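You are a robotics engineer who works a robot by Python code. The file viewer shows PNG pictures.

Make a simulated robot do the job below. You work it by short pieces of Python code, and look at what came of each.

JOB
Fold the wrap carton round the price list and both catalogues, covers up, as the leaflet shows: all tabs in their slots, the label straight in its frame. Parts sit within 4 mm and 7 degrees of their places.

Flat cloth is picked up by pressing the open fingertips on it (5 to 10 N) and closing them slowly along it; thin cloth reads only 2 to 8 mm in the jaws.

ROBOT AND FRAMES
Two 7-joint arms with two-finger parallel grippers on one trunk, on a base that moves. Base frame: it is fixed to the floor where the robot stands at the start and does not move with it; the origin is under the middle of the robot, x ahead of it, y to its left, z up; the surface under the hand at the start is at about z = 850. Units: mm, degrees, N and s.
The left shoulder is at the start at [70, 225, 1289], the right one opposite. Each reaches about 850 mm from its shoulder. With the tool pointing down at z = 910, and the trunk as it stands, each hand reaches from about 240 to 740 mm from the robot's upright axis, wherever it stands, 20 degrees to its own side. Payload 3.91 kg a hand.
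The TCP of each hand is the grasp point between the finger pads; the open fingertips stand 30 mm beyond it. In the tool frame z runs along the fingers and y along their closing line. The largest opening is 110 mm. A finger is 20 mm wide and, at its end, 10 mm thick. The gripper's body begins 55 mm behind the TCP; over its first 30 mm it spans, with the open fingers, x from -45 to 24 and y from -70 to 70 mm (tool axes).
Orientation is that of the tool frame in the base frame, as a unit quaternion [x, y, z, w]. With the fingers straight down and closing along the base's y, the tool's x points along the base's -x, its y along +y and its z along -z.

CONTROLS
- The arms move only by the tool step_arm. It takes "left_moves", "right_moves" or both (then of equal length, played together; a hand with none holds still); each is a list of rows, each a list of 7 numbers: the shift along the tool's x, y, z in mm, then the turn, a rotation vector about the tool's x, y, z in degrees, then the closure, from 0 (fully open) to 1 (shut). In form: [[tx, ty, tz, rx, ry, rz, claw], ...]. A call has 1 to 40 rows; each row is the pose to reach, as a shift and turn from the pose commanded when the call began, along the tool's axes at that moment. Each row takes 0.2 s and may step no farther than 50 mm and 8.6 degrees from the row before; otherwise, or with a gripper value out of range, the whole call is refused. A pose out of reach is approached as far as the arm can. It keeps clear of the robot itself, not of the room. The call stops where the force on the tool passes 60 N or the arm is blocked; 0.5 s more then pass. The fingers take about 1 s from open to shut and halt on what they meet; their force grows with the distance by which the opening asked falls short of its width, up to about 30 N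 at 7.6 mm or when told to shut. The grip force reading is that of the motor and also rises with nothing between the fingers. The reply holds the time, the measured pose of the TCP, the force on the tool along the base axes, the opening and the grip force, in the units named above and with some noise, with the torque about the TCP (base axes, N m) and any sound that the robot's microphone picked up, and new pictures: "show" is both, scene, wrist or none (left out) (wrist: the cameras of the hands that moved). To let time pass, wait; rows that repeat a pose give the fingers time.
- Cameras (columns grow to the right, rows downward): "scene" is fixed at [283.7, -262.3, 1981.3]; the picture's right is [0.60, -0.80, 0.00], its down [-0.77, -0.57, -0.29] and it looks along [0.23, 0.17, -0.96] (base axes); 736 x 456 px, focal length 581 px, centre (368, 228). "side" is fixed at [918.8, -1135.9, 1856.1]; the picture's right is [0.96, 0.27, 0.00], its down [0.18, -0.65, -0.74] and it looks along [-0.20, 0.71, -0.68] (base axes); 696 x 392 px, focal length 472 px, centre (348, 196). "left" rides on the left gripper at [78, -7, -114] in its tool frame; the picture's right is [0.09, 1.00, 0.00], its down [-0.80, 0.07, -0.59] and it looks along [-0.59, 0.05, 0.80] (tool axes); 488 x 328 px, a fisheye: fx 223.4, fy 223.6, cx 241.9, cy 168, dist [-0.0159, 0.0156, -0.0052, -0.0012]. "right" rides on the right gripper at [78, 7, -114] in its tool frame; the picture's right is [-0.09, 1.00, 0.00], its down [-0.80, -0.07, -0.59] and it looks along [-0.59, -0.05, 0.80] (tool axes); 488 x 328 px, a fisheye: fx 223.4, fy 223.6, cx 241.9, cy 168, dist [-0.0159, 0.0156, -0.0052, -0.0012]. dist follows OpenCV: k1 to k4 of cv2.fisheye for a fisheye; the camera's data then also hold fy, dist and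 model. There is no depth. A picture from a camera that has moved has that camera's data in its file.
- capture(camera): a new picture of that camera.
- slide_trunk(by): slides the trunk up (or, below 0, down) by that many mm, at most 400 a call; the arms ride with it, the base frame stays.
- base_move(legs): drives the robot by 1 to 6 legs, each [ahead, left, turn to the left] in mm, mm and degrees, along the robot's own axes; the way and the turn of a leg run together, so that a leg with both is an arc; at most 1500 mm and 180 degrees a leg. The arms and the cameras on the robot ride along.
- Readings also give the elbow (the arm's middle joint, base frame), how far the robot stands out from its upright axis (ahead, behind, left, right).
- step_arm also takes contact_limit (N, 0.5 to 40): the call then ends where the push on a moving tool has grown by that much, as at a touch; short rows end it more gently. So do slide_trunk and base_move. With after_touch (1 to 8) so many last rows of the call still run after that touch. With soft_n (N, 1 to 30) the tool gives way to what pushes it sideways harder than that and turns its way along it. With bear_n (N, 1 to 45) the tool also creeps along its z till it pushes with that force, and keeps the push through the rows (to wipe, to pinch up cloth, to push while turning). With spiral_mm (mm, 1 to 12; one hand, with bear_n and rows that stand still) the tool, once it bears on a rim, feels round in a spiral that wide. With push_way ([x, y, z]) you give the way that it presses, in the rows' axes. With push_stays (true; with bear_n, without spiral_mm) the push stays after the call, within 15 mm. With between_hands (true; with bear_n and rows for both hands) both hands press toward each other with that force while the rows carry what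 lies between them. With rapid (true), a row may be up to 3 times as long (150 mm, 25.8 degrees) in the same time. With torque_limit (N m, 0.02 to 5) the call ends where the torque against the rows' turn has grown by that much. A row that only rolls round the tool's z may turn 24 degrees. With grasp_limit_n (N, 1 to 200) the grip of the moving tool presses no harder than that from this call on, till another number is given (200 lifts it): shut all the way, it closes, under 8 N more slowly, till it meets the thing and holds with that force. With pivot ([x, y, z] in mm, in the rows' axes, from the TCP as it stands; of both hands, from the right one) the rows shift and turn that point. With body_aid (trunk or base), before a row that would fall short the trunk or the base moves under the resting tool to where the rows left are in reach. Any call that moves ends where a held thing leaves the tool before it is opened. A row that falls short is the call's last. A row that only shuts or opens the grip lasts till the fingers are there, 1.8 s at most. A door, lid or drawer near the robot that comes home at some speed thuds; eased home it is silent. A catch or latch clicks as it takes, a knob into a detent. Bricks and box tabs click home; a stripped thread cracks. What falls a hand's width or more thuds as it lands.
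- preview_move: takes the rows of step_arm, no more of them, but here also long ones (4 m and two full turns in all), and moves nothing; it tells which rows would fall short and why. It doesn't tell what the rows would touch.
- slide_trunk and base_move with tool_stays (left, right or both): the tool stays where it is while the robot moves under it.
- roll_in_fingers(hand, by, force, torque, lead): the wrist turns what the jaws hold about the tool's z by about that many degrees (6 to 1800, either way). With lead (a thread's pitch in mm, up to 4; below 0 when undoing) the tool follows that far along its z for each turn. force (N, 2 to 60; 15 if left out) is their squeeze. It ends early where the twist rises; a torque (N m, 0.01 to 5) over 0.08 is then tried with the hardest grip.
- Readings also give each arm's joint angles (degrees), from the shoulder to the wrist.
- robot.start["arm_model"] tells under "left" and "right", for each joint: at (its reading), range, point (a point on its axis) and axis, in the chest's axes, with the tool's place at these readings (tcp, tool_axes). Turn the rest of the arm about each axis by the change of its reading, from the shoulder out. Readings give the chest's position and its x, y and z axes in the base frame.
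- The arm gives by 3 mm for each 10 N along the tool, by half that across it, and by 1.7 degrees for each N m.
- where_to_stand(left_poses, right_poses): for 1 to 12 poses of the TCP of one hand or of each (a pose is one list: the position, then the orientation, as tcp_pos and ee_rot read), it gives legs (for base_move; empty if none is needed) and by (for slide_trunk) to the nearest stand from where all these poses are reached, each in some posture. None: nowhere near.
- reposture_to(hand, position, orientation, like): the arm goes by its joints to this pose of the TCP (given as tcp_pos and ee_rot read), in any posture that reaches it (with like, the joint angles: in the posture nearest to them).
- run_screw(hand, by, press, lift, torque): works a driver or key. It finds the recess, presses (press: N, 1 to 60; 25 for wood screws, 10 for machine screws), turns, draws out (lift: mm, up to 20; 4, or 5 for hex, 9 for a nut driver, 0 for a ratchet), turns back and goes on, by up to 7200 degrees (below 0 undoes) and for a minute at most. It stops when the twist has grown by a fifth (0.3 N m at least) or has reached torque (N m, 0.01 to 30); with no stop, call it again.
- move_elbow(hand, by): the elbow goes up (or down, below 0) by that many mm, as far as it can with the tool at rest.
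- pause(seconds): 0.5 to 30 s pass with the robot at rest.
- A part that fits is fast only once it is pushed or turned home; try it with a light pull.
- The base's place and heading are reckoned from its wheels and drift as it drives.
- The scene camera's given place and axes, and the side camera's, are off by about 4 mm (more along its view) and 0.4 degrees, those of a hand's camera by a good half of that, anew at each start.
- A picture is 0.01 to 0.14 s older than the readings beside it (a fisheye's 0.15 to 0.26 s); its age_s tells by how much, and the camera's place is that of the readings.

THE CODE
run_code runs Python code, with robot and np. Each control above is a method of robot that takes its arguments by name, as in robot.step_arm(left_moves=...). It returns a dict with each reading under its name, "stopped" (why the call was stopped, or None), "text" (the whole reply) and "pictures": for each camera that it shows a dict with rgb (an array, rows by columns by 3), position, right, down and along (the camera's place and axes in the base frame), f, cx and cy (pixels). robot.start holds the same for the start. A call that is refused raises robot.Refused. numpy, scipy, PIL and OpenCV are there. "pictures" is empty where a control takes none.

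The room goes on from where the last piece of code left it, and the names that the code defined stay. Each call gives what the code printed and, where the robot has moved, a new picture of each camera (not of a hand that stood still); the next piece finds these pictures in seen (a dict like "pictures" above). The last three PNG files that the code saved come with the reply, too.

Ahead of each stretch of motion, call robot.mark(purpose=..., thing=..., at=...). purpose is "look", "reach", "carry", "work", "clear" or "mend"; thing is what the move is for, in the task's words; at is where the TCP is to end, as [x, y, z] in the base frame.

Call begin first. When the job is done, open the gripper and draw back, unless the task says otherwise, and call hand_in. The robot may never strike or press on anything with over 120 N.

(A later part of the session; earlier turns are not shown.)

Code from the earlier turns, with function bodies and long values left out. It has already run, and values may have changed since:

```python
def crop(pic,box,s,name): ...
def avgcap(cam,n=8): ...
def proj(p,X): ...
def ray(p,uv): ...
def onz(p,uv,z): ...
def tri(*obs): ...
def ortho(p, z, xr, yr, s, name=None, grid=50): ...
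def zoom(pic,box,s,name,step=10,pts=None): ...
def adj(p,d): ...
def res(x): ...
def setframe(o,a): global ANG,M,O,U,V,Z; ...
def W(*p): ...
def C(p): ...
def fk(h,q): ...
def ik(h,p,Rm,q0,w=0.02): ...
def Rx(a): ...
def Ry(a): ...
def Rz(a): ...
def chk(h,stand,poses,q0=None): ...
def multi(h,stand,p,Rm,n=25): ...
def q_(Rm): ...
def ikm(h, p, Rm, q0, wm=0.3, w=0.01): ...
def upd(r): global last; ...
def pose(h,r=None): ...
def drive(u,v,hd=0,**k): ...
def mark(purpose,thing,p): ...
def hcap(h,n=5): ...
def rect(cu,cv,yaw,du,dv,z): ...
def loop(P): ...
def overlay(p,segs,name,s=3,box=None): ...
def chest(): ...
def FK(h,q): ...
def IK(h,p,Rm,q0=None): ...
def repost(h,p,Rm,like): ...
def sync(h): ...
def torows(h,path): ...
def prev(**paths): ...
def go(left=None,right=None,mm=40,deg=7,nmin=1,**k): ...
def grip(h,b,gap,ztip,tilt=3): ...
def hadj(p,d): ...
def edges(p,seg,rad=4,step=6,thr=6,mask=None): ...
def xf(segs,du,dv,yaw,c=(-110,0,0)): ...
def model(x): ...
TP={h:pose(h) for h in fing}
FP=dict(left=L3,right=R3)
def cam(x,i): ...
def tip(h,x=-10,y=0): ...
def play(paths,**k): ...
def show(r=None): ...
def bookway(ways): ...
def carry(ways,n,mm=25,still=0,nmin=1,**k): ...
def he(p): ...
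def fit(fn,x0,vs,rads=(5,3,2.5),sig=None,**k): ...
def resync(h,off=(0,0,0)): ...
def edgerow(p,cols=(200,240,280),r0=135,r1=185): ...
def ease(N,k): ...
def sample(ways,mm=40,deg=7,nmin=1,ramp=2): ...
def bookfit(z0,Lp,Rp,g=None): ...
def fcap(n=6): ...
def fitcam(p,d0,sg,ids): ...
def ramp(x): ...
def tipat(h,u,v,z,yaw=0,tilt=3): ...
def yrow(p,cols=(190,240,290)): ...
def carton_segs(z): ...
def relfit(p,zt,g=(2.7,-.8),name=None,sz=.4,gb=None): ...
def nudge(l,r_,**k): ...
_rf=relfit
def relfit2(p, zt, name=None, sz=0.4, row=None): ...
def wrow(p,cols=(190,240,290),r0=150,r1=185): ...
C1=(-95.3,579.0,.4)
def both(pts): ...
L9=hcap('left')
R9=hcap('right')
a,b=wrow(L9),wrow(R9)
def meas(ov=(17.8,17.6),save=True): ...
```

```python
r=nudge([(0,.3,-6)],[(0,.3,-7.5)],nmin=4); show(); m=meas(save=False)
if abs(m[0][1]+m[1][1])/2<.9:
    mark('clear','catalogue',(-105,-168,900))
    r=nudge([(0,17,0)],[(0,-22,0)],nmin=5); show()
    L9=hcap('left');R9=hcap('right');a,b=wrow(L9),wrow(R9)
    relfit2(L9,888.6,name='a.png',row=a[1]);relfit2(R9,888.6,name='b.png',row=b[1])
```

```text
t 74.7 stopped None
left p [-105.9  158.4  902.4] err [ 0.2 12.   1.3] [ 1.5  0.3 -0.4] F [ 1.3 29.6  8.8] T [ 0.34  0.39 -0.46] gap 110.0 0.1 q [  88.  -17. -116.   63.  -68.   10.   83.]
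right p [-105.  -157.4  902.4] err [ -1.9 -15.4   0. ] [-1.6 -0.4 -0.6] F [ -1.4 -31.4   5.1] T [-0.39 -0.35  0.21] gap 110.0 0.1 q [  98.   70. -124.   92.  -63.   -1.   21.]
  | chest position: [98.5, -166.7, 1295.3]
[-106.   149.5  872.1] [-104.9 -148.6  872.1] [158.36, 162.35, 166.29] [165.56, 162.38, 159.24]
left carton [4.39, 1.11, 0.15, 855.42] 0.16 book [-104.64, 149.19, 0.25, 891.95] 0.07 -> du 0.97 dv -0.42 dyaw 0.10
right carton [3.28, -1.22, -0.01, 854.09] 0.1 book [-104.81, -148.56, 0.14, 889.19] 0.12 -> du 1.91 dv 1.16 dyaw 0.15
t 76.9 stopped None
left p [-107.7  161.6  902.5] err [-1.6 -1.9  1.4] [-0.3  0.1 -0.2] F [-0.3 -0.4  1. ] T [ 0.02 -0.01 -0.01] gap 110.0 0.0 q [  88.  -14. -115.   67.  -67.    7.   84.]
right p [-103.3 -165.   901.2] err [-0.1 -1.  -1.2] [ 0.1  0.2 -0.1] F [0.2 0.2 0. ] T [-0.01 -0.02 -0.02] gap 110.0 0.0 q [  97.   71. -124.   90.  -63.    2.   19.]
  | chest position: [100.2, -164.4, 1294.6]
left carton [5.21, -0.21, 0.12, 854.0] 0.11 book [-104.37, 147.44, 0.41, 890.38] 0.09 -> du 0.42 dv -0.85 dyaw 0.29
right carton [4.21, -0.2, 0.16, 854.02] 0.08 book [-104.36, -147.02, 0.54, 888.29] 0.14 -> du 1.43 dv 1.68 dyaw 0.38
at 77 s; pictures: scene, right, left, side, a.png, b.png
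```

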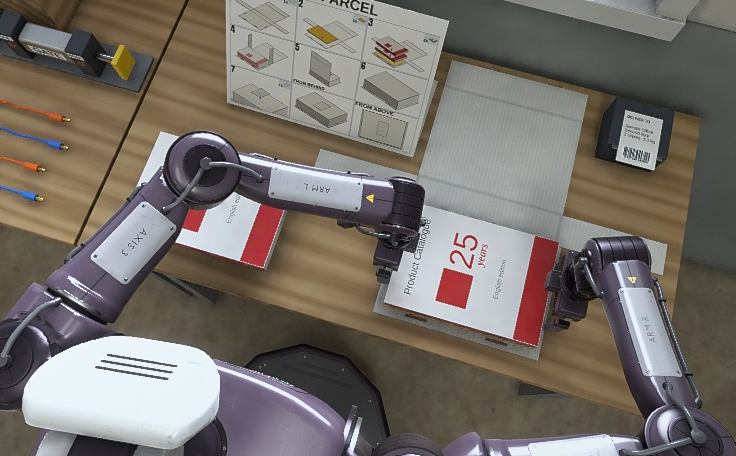

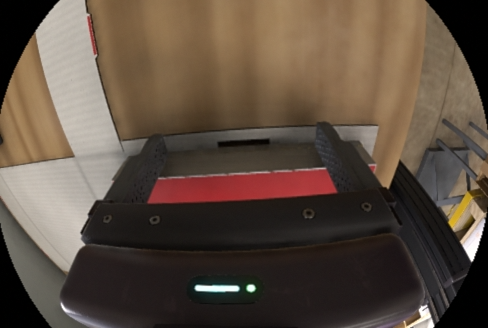

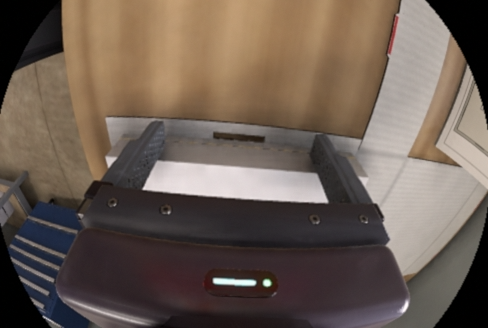

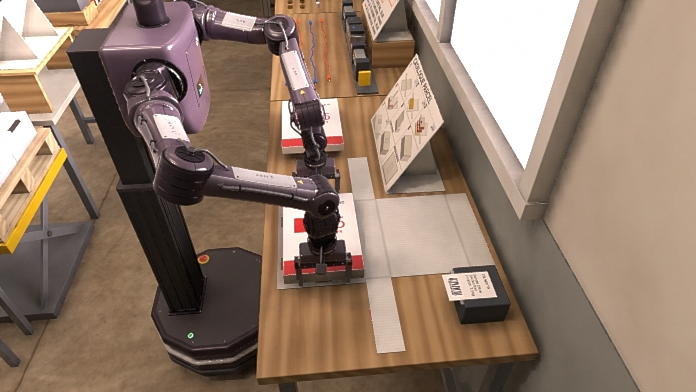

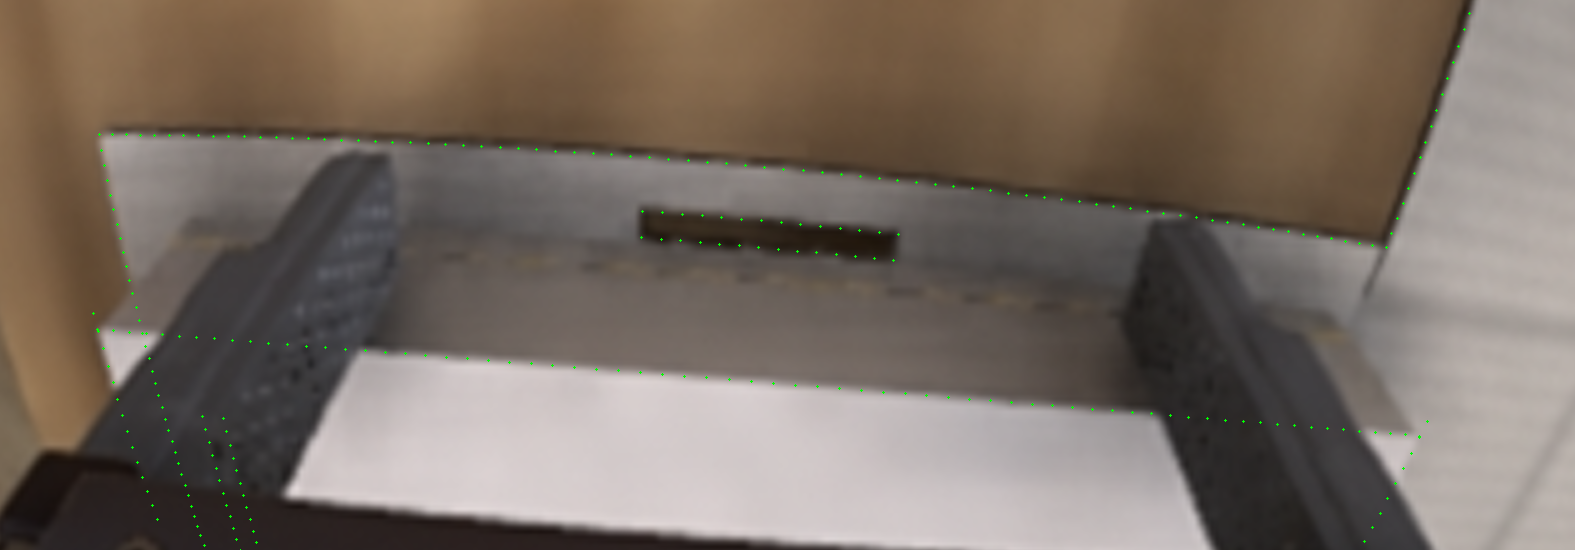

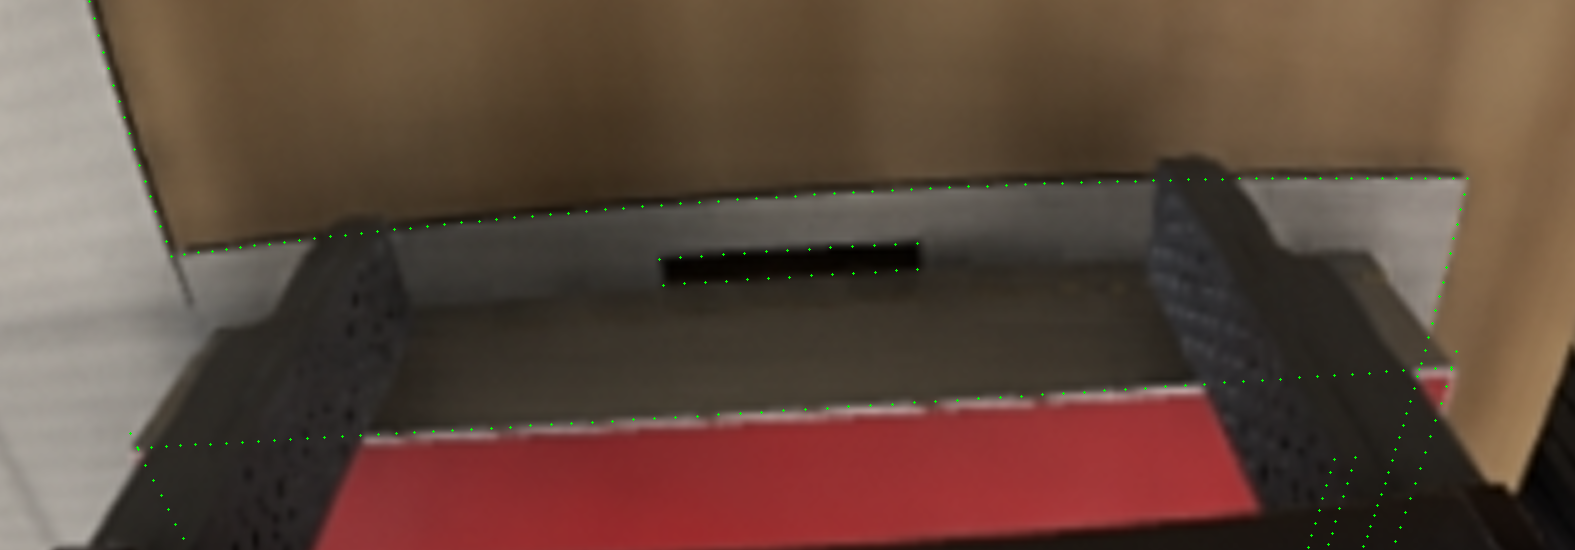

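```python
S2,D2=fcap()
b,e,n=fit(lambda x:loop(rect(x[0],x[1],x[2],210.3,297.3,903.2)),[-112.5,532,0],[(S2,[1,2,3]),(D2,[1,2,3])],rads=(3,2,1.5),step=4); print(b,e,n)
C2=tuple((b+[-112.5,532.1,-.1])/2); assert abs(b[1]-532)<2.5
mark('reach','catalogue',grip('right',C2,0,886,-.5)[0])
r=go(left=[tipat('left',-106,157,905,.5,-.5),tipat('left',-108,330,932,0,-.5),tipat('left',-111,645,932,0,-.5),grip('left',C2,7,916,-.5),grip('left',C2,7,903,-.5)],
     right=[tipat('right',-104,-156,905,.5,-.5),tipat('right',-108,15,932,0,-.5),tipat('right',-111,335,932,0,-.5),grip('right',C2,7,916,-.5),grip('right',C2,7,903,-.5)],mm=42) if False else \
  go(left=[tipat('left',-106,157,912,.5,-.5),tipat('left',-108,330,935,0,-.5),tipat('left',-111,645,932,0,-.5),grip('left',C2,7,914,-.5)],
     right=[tipat('right',-104,-157,912,.5,-.5),tipat('right',-108,15,935,0,-.5),tipat('right',-111,335,932,0,-.5),grip('right',C2,7,914,-.5)],mm=42)
show(); assert not r['stopped']
r=go(left=[grip('left',C2,6,889,-.5),grip('left',C2,0,887,-.5),grip('left',C2,-14,887,-.5)],right=[grip('right',C2,6,888,-.5),grip('right',C2,0,886,-.5),grip('right',C2,-14,887,-.5)],mm=8); show(); print(tip('left'),tip('right'))
ov2=(903.0-tip('left')[2],903.0-tip('right')[2]); a0,b0=wrow(hcap('left',2)),wrow(hcap('right',2)); print(a0,b0,ov2); assert not r['stopped']
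mark('carry','catalogue',(-105,-160,931))
r=go(**bookway([(0,0,13,0)]),nmin=4); show(); print(tip('left'),tip('right')); print(wrow(hcap('left',2)),wrow(hcap('right',2)))
```

```text
[-112.9  532.3    0. ] 0.12057841212743221 306
t 81.5 stopped None
left p [-114.5  697.4  944.3] err [-1.9 -0.   0.2] [-0.5 -0.   0.2] F [ 0.5 -0.2  0.1] T [-0.   -0.01  0.01] gap 110.0 0.0 q [ 108.   72. -128.  100.  -69.    2.   27.]
right p [-112.1  364.9  942.7] err [ 0.7 -2.  -1.4] [-0.1  0.   0.3] F [-0.1 -0.5  0.7] T [ 0.01  0.03 -0.01] gap 110.0 0.2 q [  95.   -4. -112.   82.  -69.    8.   87.]
  | chest position: [98.0, -160.7, 1293.0]
t 83.5 stopped None
left p [-113.9  690.4  916.1] err [-1.3 14.  -1. ] [1.2 0.1 0.4] F [ 2.5 34.3  2.3] T [ 0.48  0.1  -0.3 ] gap 110.0 0.1 q [ 100.   70. -124.   99.  -66.   -2.   28.]
right p [-111.4  375.   916.7] err [  1.4 -12.9  -0.4] [-1.9  0.   0.4] F [ -2.4 -29.8   6.2] T [-0.39  0.12  0.37] gap 110.0 0.0 q [  91.   -9. -114.   75.  -69.    7.   85.]
  | chest position: [95.7, -158.1, 1294.8]
[-113.9  681.4  885.8] [-111.5  383.8  886.3]
[158.17, 161.67, 165.74] [165.04, 161.38, 158.15] (np.float64(17.190777037627754), np.float64(16.689909860944795))
t 84.8 stopped None
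left p [-115.6  688.7  925.1] err [-3.  12.3 -5. ] [1.3 0.4 0.5] F [ 1.2 29.4 -6.7] T [ 0.45 -0.06 -0.02] gap 110.0 0.1 q [ 101.   71. -123.  100.  -68.   -2.   29.]
right p [-111.   373.8  923.9] err [  1.8 -14.2  -6.2] [-2.4  0.2  0.4] F [ -0.5 -29.   -7.3] T [-0.46  0.06  0.41] gap 110.0 0.0 q [  92.   -9. -114.   76.  -70.    8.   85.]
  | chest position: [98.9, -158.2, 1293.3]
[-115.8  679.7  894.8] [-111.2  382.3  893.4]
[158.17, 161.66, 165.72] [164.99, 161.41, 158.14]
at 85 s; pictures: scene, right, left, side
```

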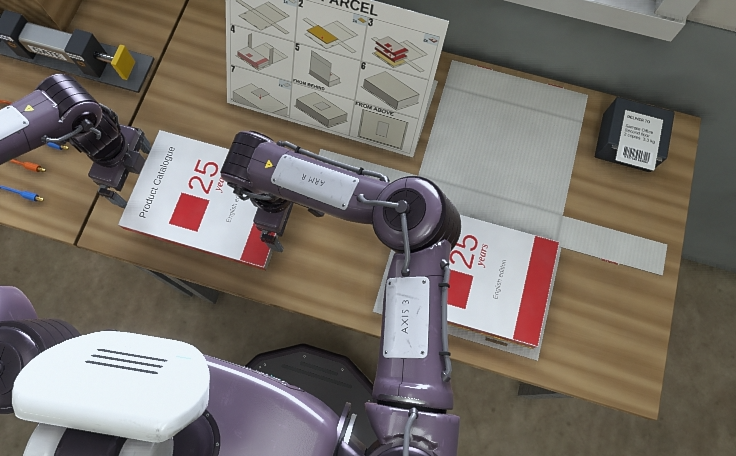

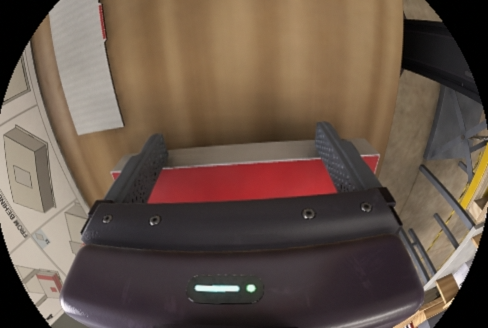

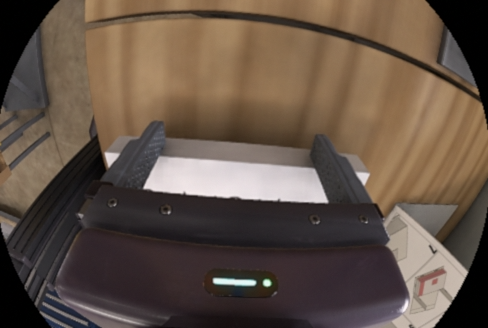

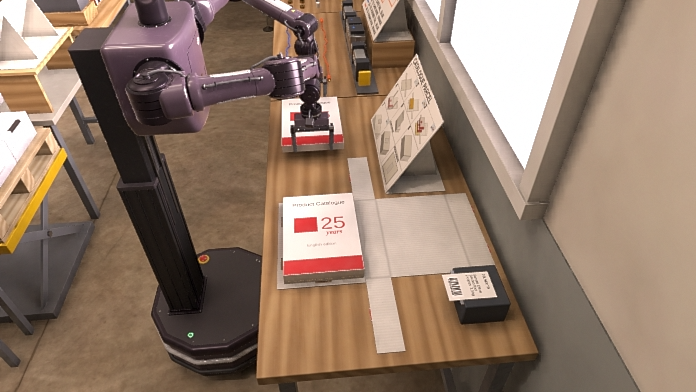

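```python
w=both([((-111,480,0),-14,918),((-107,300,.2),-14,924),((-105.3,50,.5),-14,921),((-105.2,1.8,.6),-14,909)])
w['right'][-1]=(w['right'][-1][0]+[0,0,2.3],w['right'][-1][1])
r=go(**w,mm=24); show(); m=meas(ov2)
```

```text
t 90.2 stopped None
left p [-108.9  159.5  933.9] err [-2.2 13.4 -5.2] [ 2.2  0.6 -0.3] F [-0.7 30.9 -7.4] T [ 0.44  0.29 -0.43] gap 110.0 0.0 q [  94.  -16. -114.   68.  -70.   13.   86.]
right p [-105.1 -156.   937.9] err [ -1.4 -13.6  -3.5] [-1.7 -0.1 -0.4] F [  1.7 -30.1  -6.4] T [-0.46 -0.32  0.29] gap 109.9 0.1 q [ 106.   72. -126.   96.  -69.    0.   22.]
  | chest position: [101.3, -165.7, 1291.5]
[-109.2  150.9  903.5] [-105.  -147.2  907.5] [158.13, 161.66, 165.78] [164.19, 161.31, 158.16]
left carton [4.6, 0.19, 0.13, 853.76] 0.14 book [-106.47, 148.71, 0.52, 921.96] 0.08 -> du -1.07 dv 0.02 dyaw 0.39
right carton [4.07, -2.0, 0.07, 853.49] 0.13 book [-104.8, -153.05, -0.15, 926.98] 0.1 -> du 1.13 dv -2.54 dyaw -0.22
at 90 s; pictures: scene, right, left, side, a.png, b.png
```

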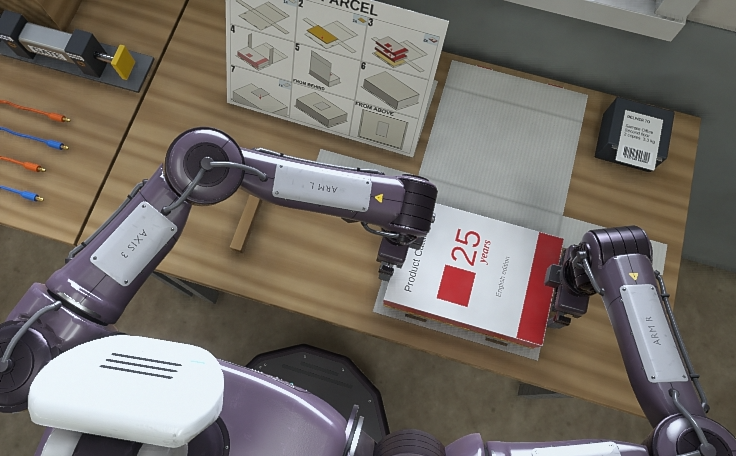

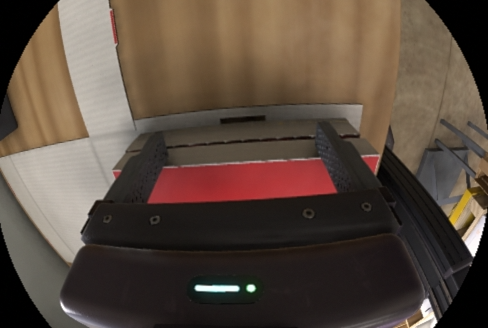

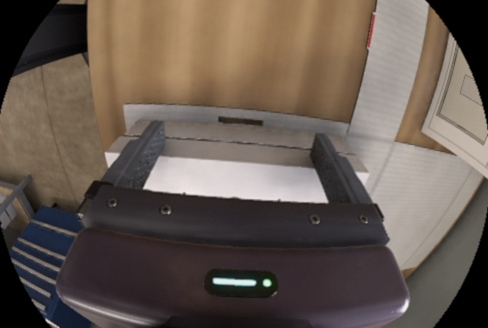

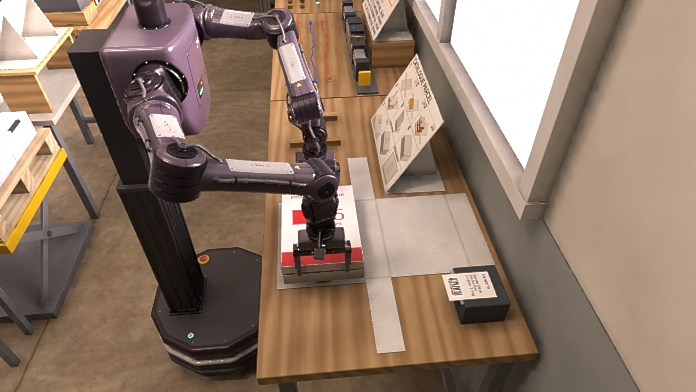

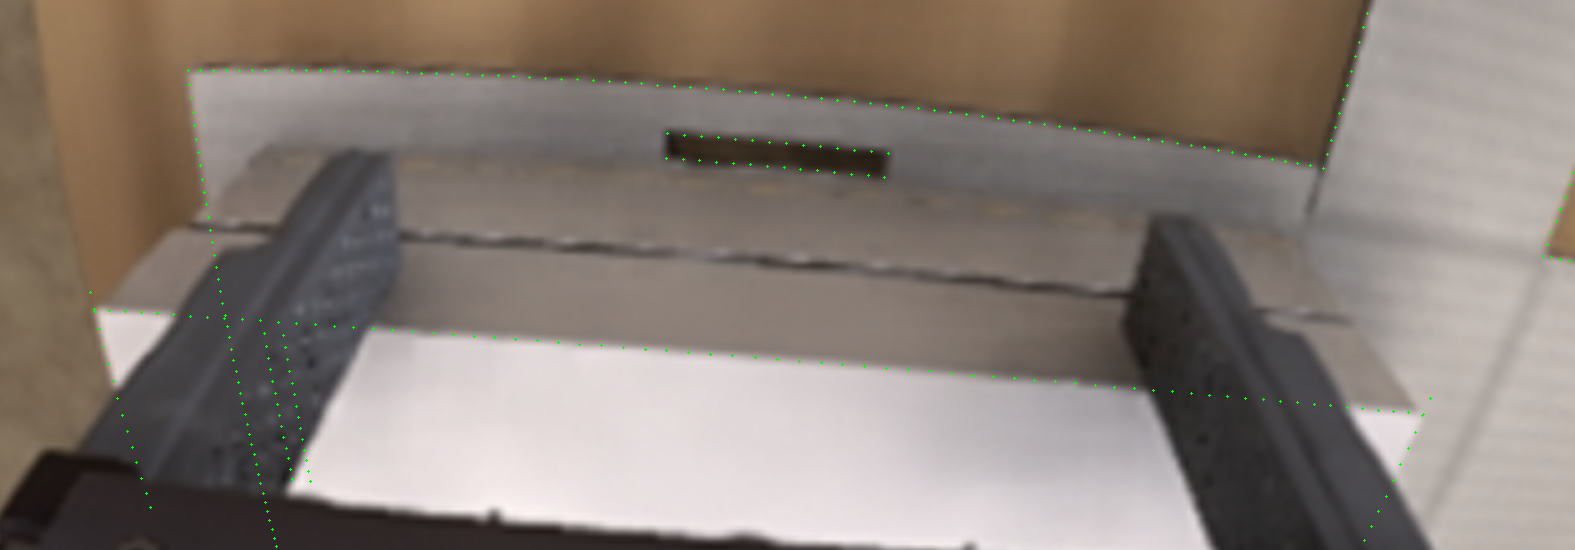

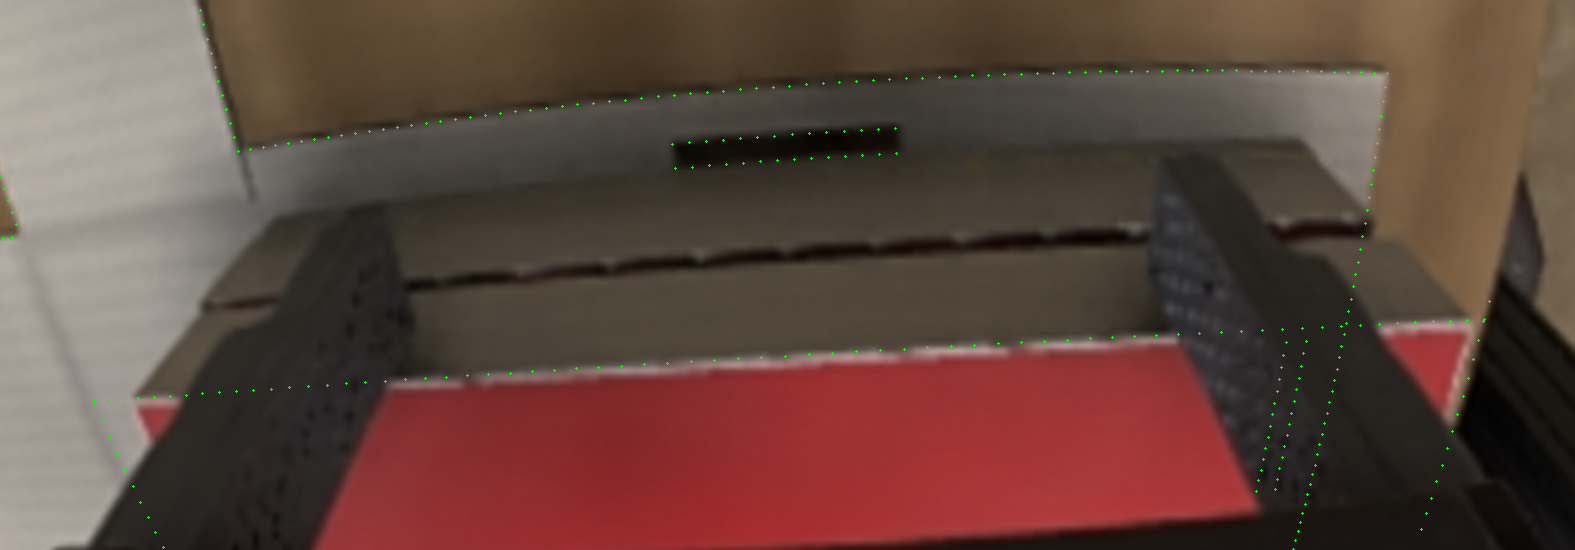

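```python
def campose(p):
    # TCP pose from a hand picture's own camera data
    h=p['hand']; ref=FP[h]; Rc0=np.stack([ref['right'],ref['down'],ref['along']],1); Rc=np.stack([p['right'],p['down'],p['along']],1)
    Rt=M.T@Rc@Rc0.T@M@TP[h][1]; o=TP[h][1].T@(C(ref['position'])-TP[h][0]); return C(p['position'])-Rt@o,Rt
def meas(ov,save=True):
    out=[]
    for h,o,nm in(('left',ov[0],'a.png'),('right',ov[1],'b.png')):
        p=hcap(h,4); pp,Rt=campose(p); t=pp+Rt@[-10,0,30]; c=he(p); g=C(onz(c,(240,wrow(p)[1]),t[2]+o+.8)); g[0]=t[0]; print(h,t,tip(h))
        out.append(_rf(p,t[2]+o,name=nm if save else None,sz=1,gb=g))
    return out
m=meas(ov2)
```

```text
left [-107.3  149.4  901.6] [-109.2  150.9  903.5]
left carton [4.61, 0.19, 0.14, 853.76] 0.15 book [-106.47, 148.72, 0.52, 921.97] 0.07 -> du -1.08 dv 0.03 dyaw 0.39
right [-105.9 -149.5  905.5] [-105.  -147.2  907.5]
right carton [4.07, -2.0, 0.07, 853.49] 0.13 book [-108.59, -149.96, -0.14, 922.08] 0.1 -> du -2.66 dv 0.54 dyaw -0.22
at 90 s; pictures: a.png, b.png
```

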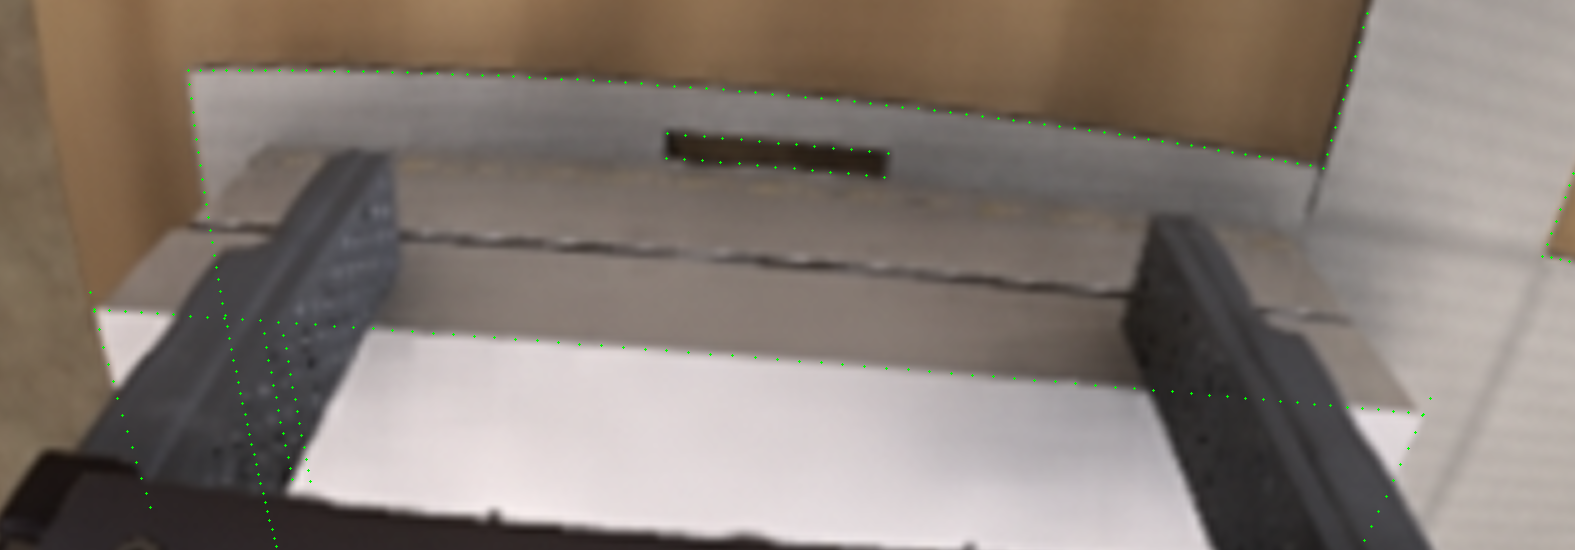

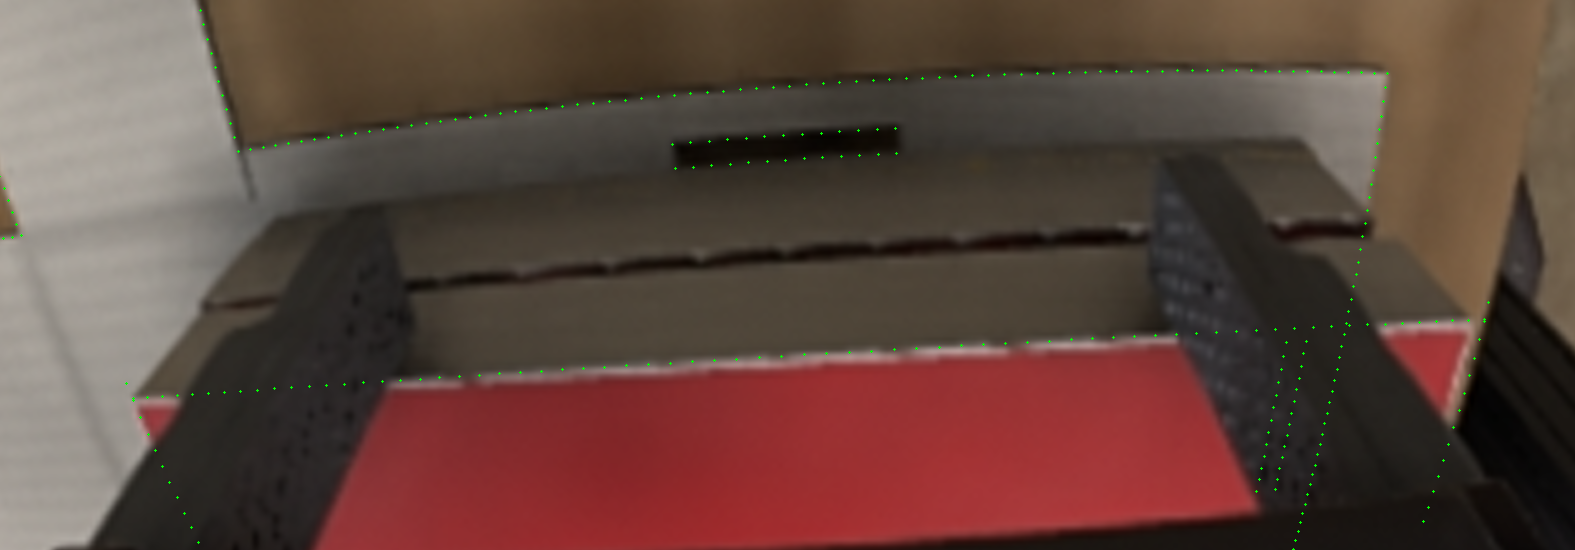

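```python
r=nudge([(.4,-.3,-3),(.4,-.3,-6.5)],[(1.2,-.3,-4.5),(1.2,-.3,-9)],nmin=5); show(); m=meas(ov2)
if abs(m[0][1]+m[1][1])/2<.8 and max(abs(m[0][0]),abs(m[1][0]))<2.2:
    mark('clear','catalogue',(-105,-168,930))
    r=nudge([(0,17,0)],[(0,-21,0)],nmin=5); show()
    L9=hcap('left');R9=hcap('right');a,b=wrow(L9),wrow(R9)
    relfit2(L9,917.8,name='a.png',row=a[1]);relfit2(R9,917.8,name='b.png',row=b[1])
```

```text
t 91.6 stopped None
left p [-107.7  157.3  930.7] err [-1.4 11.6 -1.9] [ 2.   0.1 -0.2] F [-2.1 32.4  1.3] T [ 0.42  0.11 -0.34] gap 110.0 0.0 q [  93.  -17. -115.   67.  -70.   12.   85.]
right p [-102.6 -157.2  932.7] err [ -0.1 -14.4   0.3] [-1.7 -0.7 -0.3] F [ -1.8 -30.2   5.4] T [-0.39 -0.44  0.25] gap 109.9 0.0 q [ 101.   72. -122.   94.  -68.   -1.   21.]
  | chest position: [96.8, -166.5, 1294.2]
left [-105.7  148.2  898.6] [-107.7  148.6  900.3]
left carton [5.17, -0.48, 0.16, 854.65] 0.14 book [-104.15, 147.51, 0.41, 918.99] 0.07 -> du 0.68 dv -0.50 dyaw 0.25
right [-104.3 -149.1  903.1] [-102.3 -148.3  902.3]
right carton [3.5, -1.21, -0.0, 854.89] 0.11 book [-103.41, -149.6, 0.27, 919.8] 0.1 -> du 3.08 dv 0.11 dyaw 0.27
at 92 s; pictures: scene, right, left, side, a.png, b.png
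```

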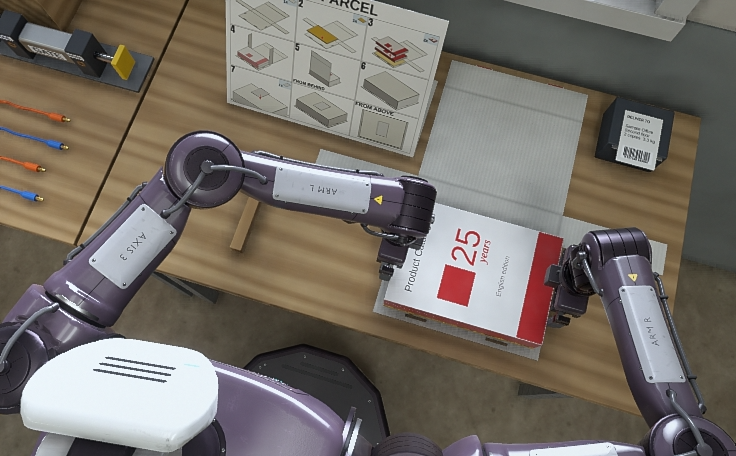

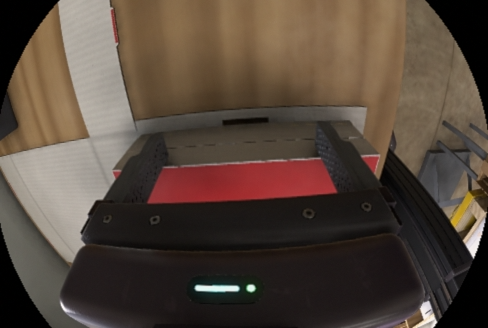

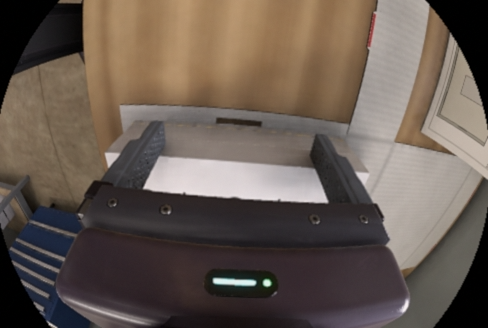

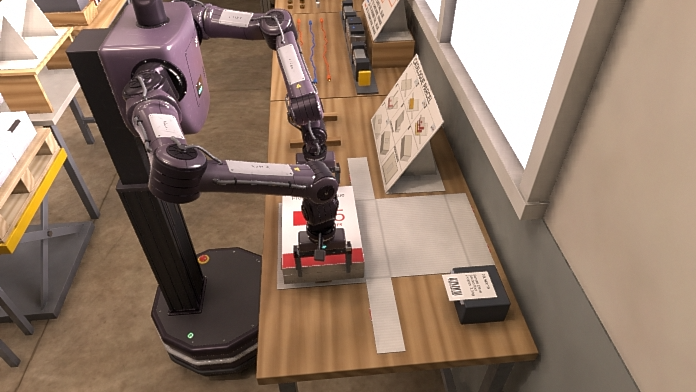

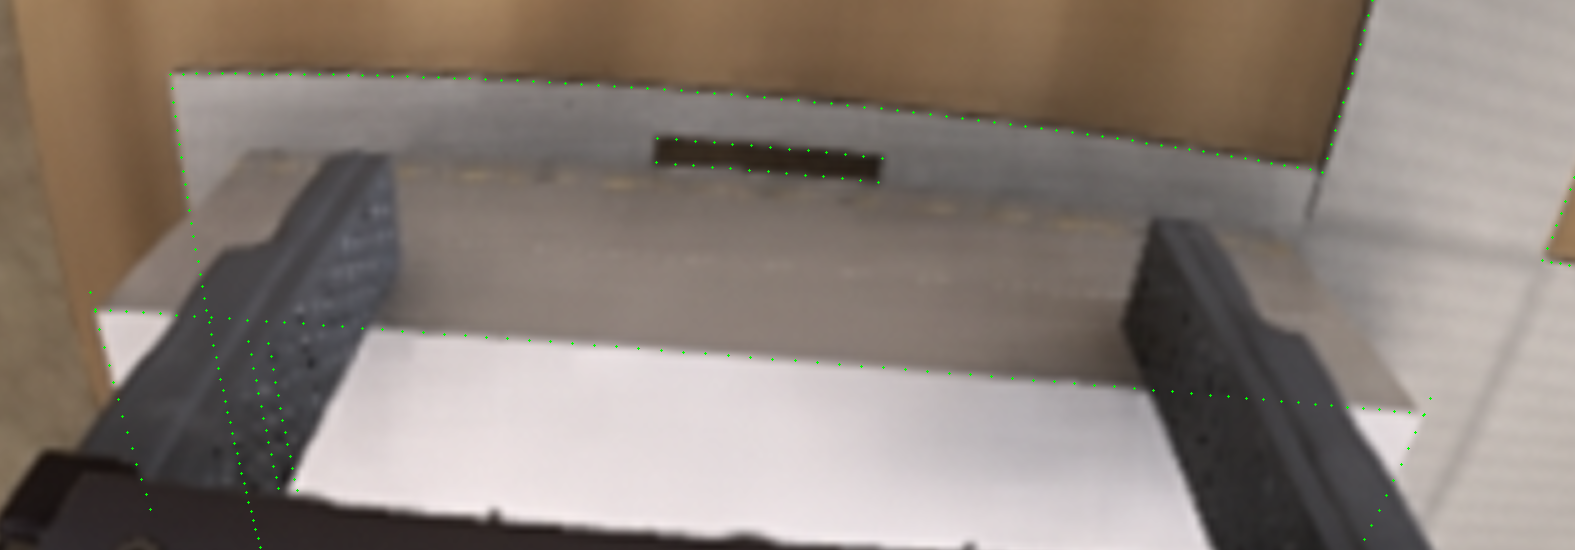

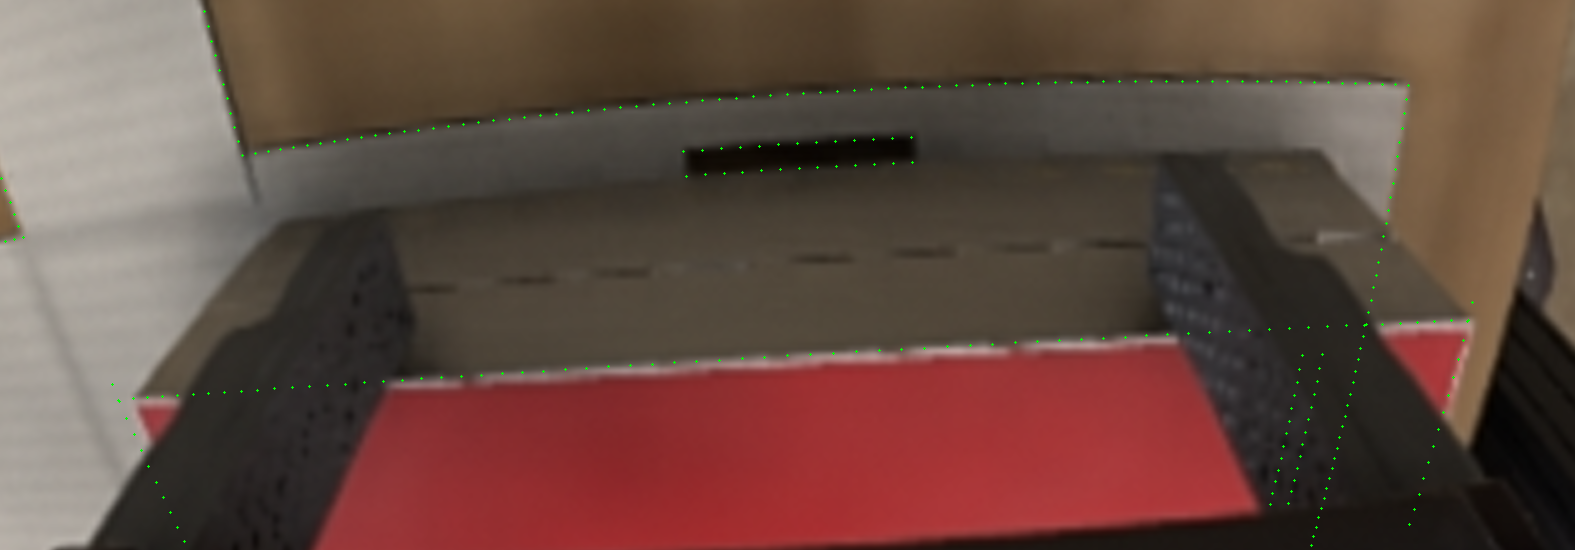

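```python
mark('clear','catalogue',(-105,-175,990))
r=nudge([(0,16,0),(0,22,8),(10,40,60)],[(0,-20,0),(0,-26,8),(10,-44,60)],mm=9); show()
L9=hcap('left');R9=hcap('right')
for p,nm in((L9,'a.png'),(R9,'b.png')):
    s=1 if p is L9 else -1
    _rf(p,917.8,name=nm,gb=np.array([-104.5,148.5*s-.5,0]))
```

```text
t 94.9 stopped None
left p [-97.6 186.6 994.6] err [-1.3  0.9  2. ] [-0.2  0.1  0.1] F [-0.7  0.2  0.4] T [ 0.03  0.02 -0.01] gap 110.0 0.2 q [  99.   -7. -108.   78.  -73.   13.   86.]
right p [ -92.6 -188.1  991.3] err [-0.1 -1.3 -1.1] [-0.   0.2  0.1] F [-0.5  0.2 -0.6] T [ 0.02 -0.01 -0.03] gap 110.0 0.1 q [ 107.   75. -118.   90.  -79.    4.   14.]
  | chest position: [100.6, -164.8, 1294.2]
left carton [4.3, 2.35, 0.1, 854.35] 0.17 book [-104.5, 148.75, 0.58, 919.05] 0.13 -> du 1.20 dv -2.11 dyaw 0.48
right carton [3.89, 0.82, 0.1, 853.52] 0.11 book [-105.32, -149.42, 0.41, 918.22] 0.14 -> du 0.79 dv -1.75 dyaw 0.32
at 95 s; pictures: scene, right, left, side, a.png, b.png
```

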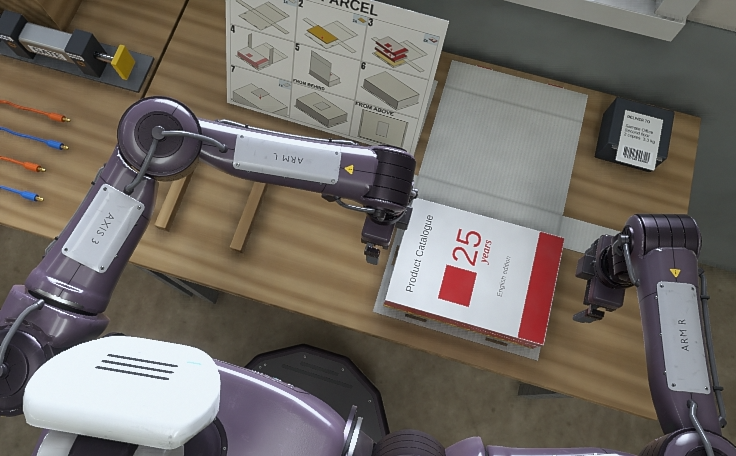

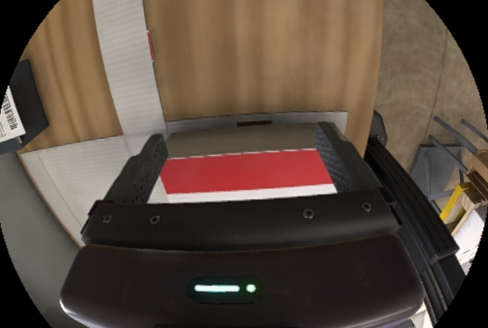

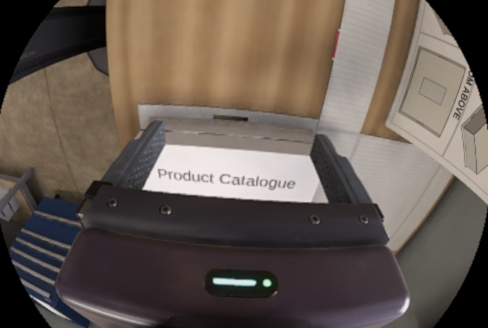

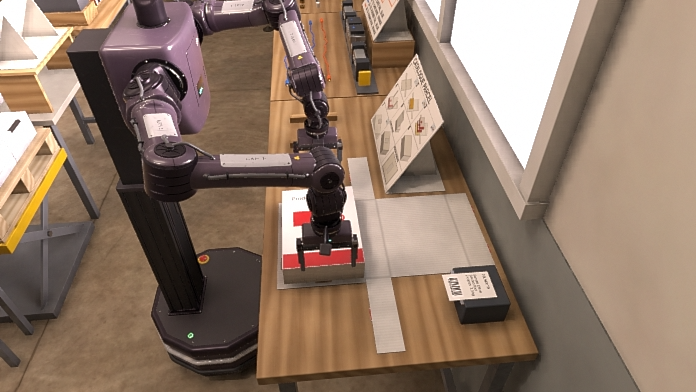

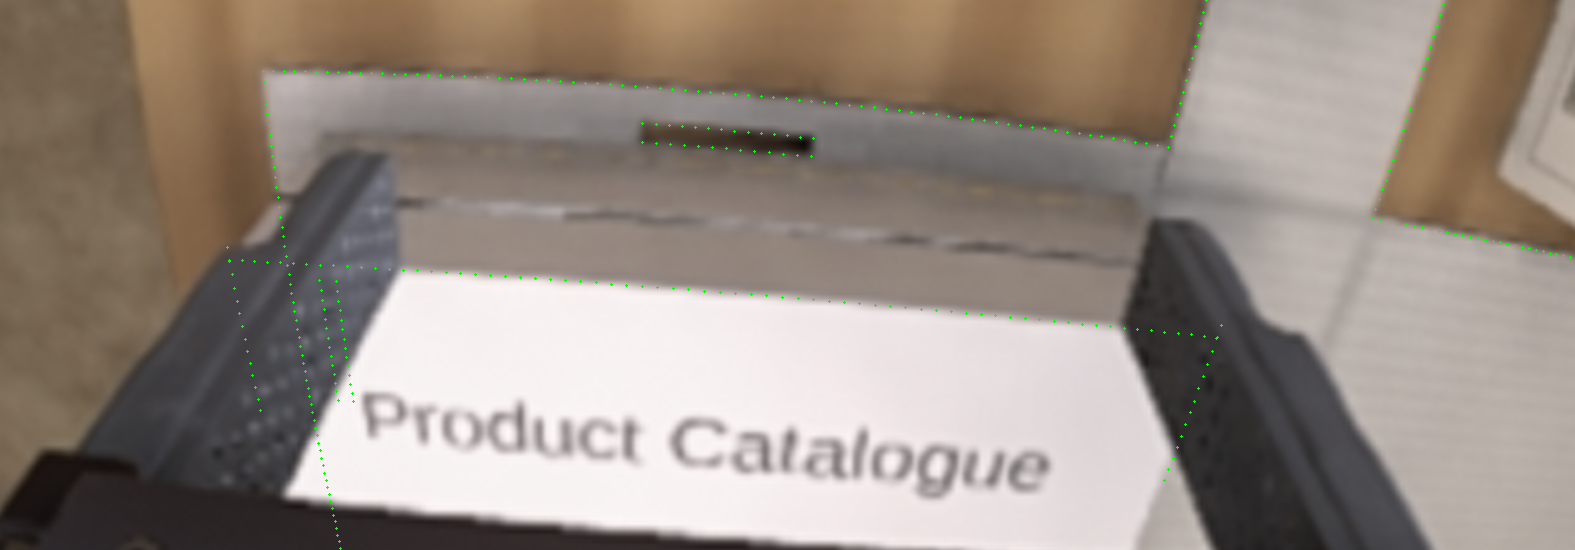

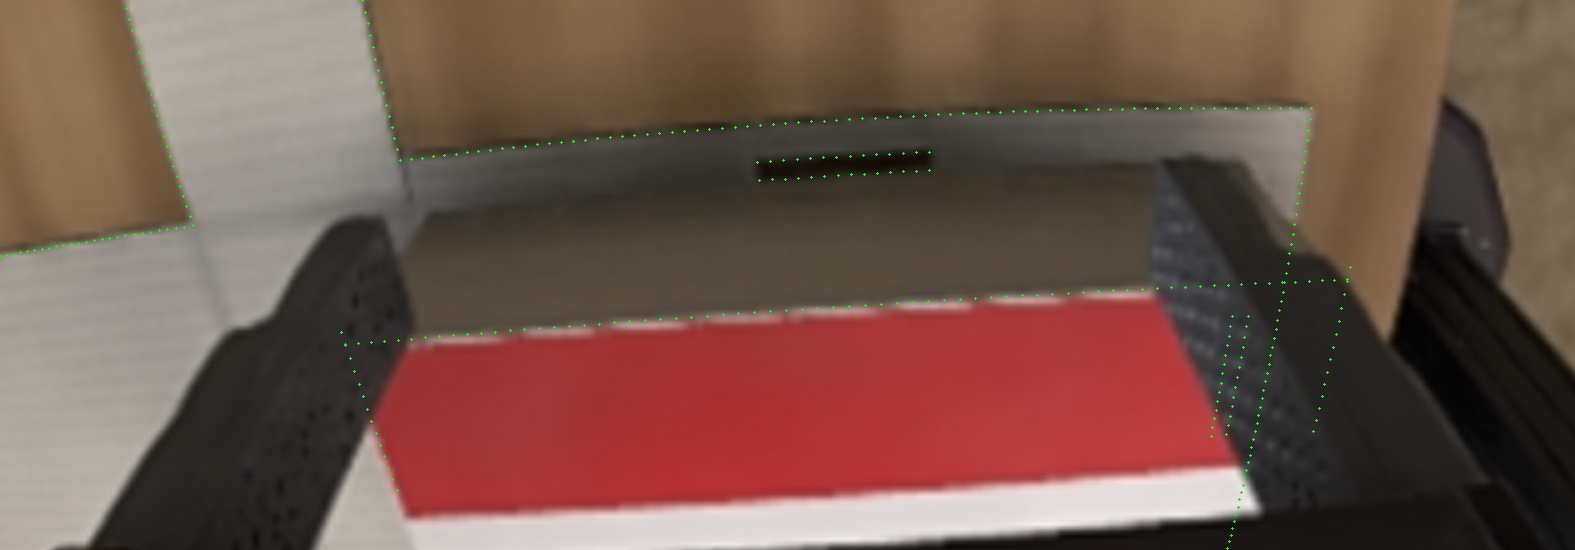

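```python
B0=(-105,-.2,.2)
mark('mend','catalogue',grip('right',B0,0,880,.3)[0])
r=go(left=[grip('left',B0,9,925,.3),grip('left',B0,4,881,.3)],right=[grip('right',B0,11,925,.3),grip('right',B0,6,881,.3)],mm=20); show()
r=go(left=[grip('left',B0,-3.2,881,.5)],right=[grip('right',B0,-5.5,881,.5)],nmin=5); show()
def stackcheck():
    for h,nm,s in(('left','a.png',1),('right','b.png',-1)):
        p=hcap(h,4); g=C(onz(he(p),(240,wrow(p,r0=140,r1=192)[1]),918.6)); g[0]=-104.8; _rf(p,917.8,name=nm,gb=g)
stackcheck()
```

```text
t 96.8 stopped None
left p [-109.1  162.7  912.1] err [-3.5  0.3  1.2] [ 0.1  0.  -0.2] F [0.1 0.8 0.2] T [-0.01  0.05  0.  ] gap 110.0 0.1 q [  91.  -14. -115.   70.  -66.    9.   85.]
right p [-104.9 -166.2  909.8] err [-0.5 -1.4 -1.1] [-0.2 -0.1  0. ] F [ 0.3 -0.3  0. ] T [-0.   -0.01 -0.02] gap 110.0 0.0 q [  98.   72. -123.   91.  -65.    2.   19.]
  | chest position: [100.8, -164.9, 1293.9]
t 97.8 stopped None
left p [-107.4  158.9  909.8] err [-1.9  3.5 -1.1] [ 0.2 -0.   0.2] F [-1.2  7.7 -0.7] T [0.01 0.02 0.  ] gap 110.0 0.1 q [  90.  -14. -115.   69.  -66.    9.   85.]
right p [-105.2 -159.9  910.8] err [-0.8 -6.5 -0.1] [-0.2  0.1  0.1] F [  0.4 -11.7   2. ] T [ 0.03 -0.02  0.26] gap 110.0 0.0 q [  98.   72. -123.   92.  -65.    2.   19.]
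  | chest position: [100.2, -165.8, 1292.7]
left carton [5.84, -0.08, 0.09, 854.7] 0.12 book [-103.23, 146.99, 0.26, 919.2] 0.07 -> du 0.92 dv -1.43 dyaw 0.16
right carton [4.81, -1.48, 0.08, 853.61] 0.13 book [-103.93, -150.17, 0.39, 917.85] 0.11 -> du 1.26 dv -0.19 dyaw 0.31
at 98 s; pictures: scene, right, left, side, a.png, b.png
```

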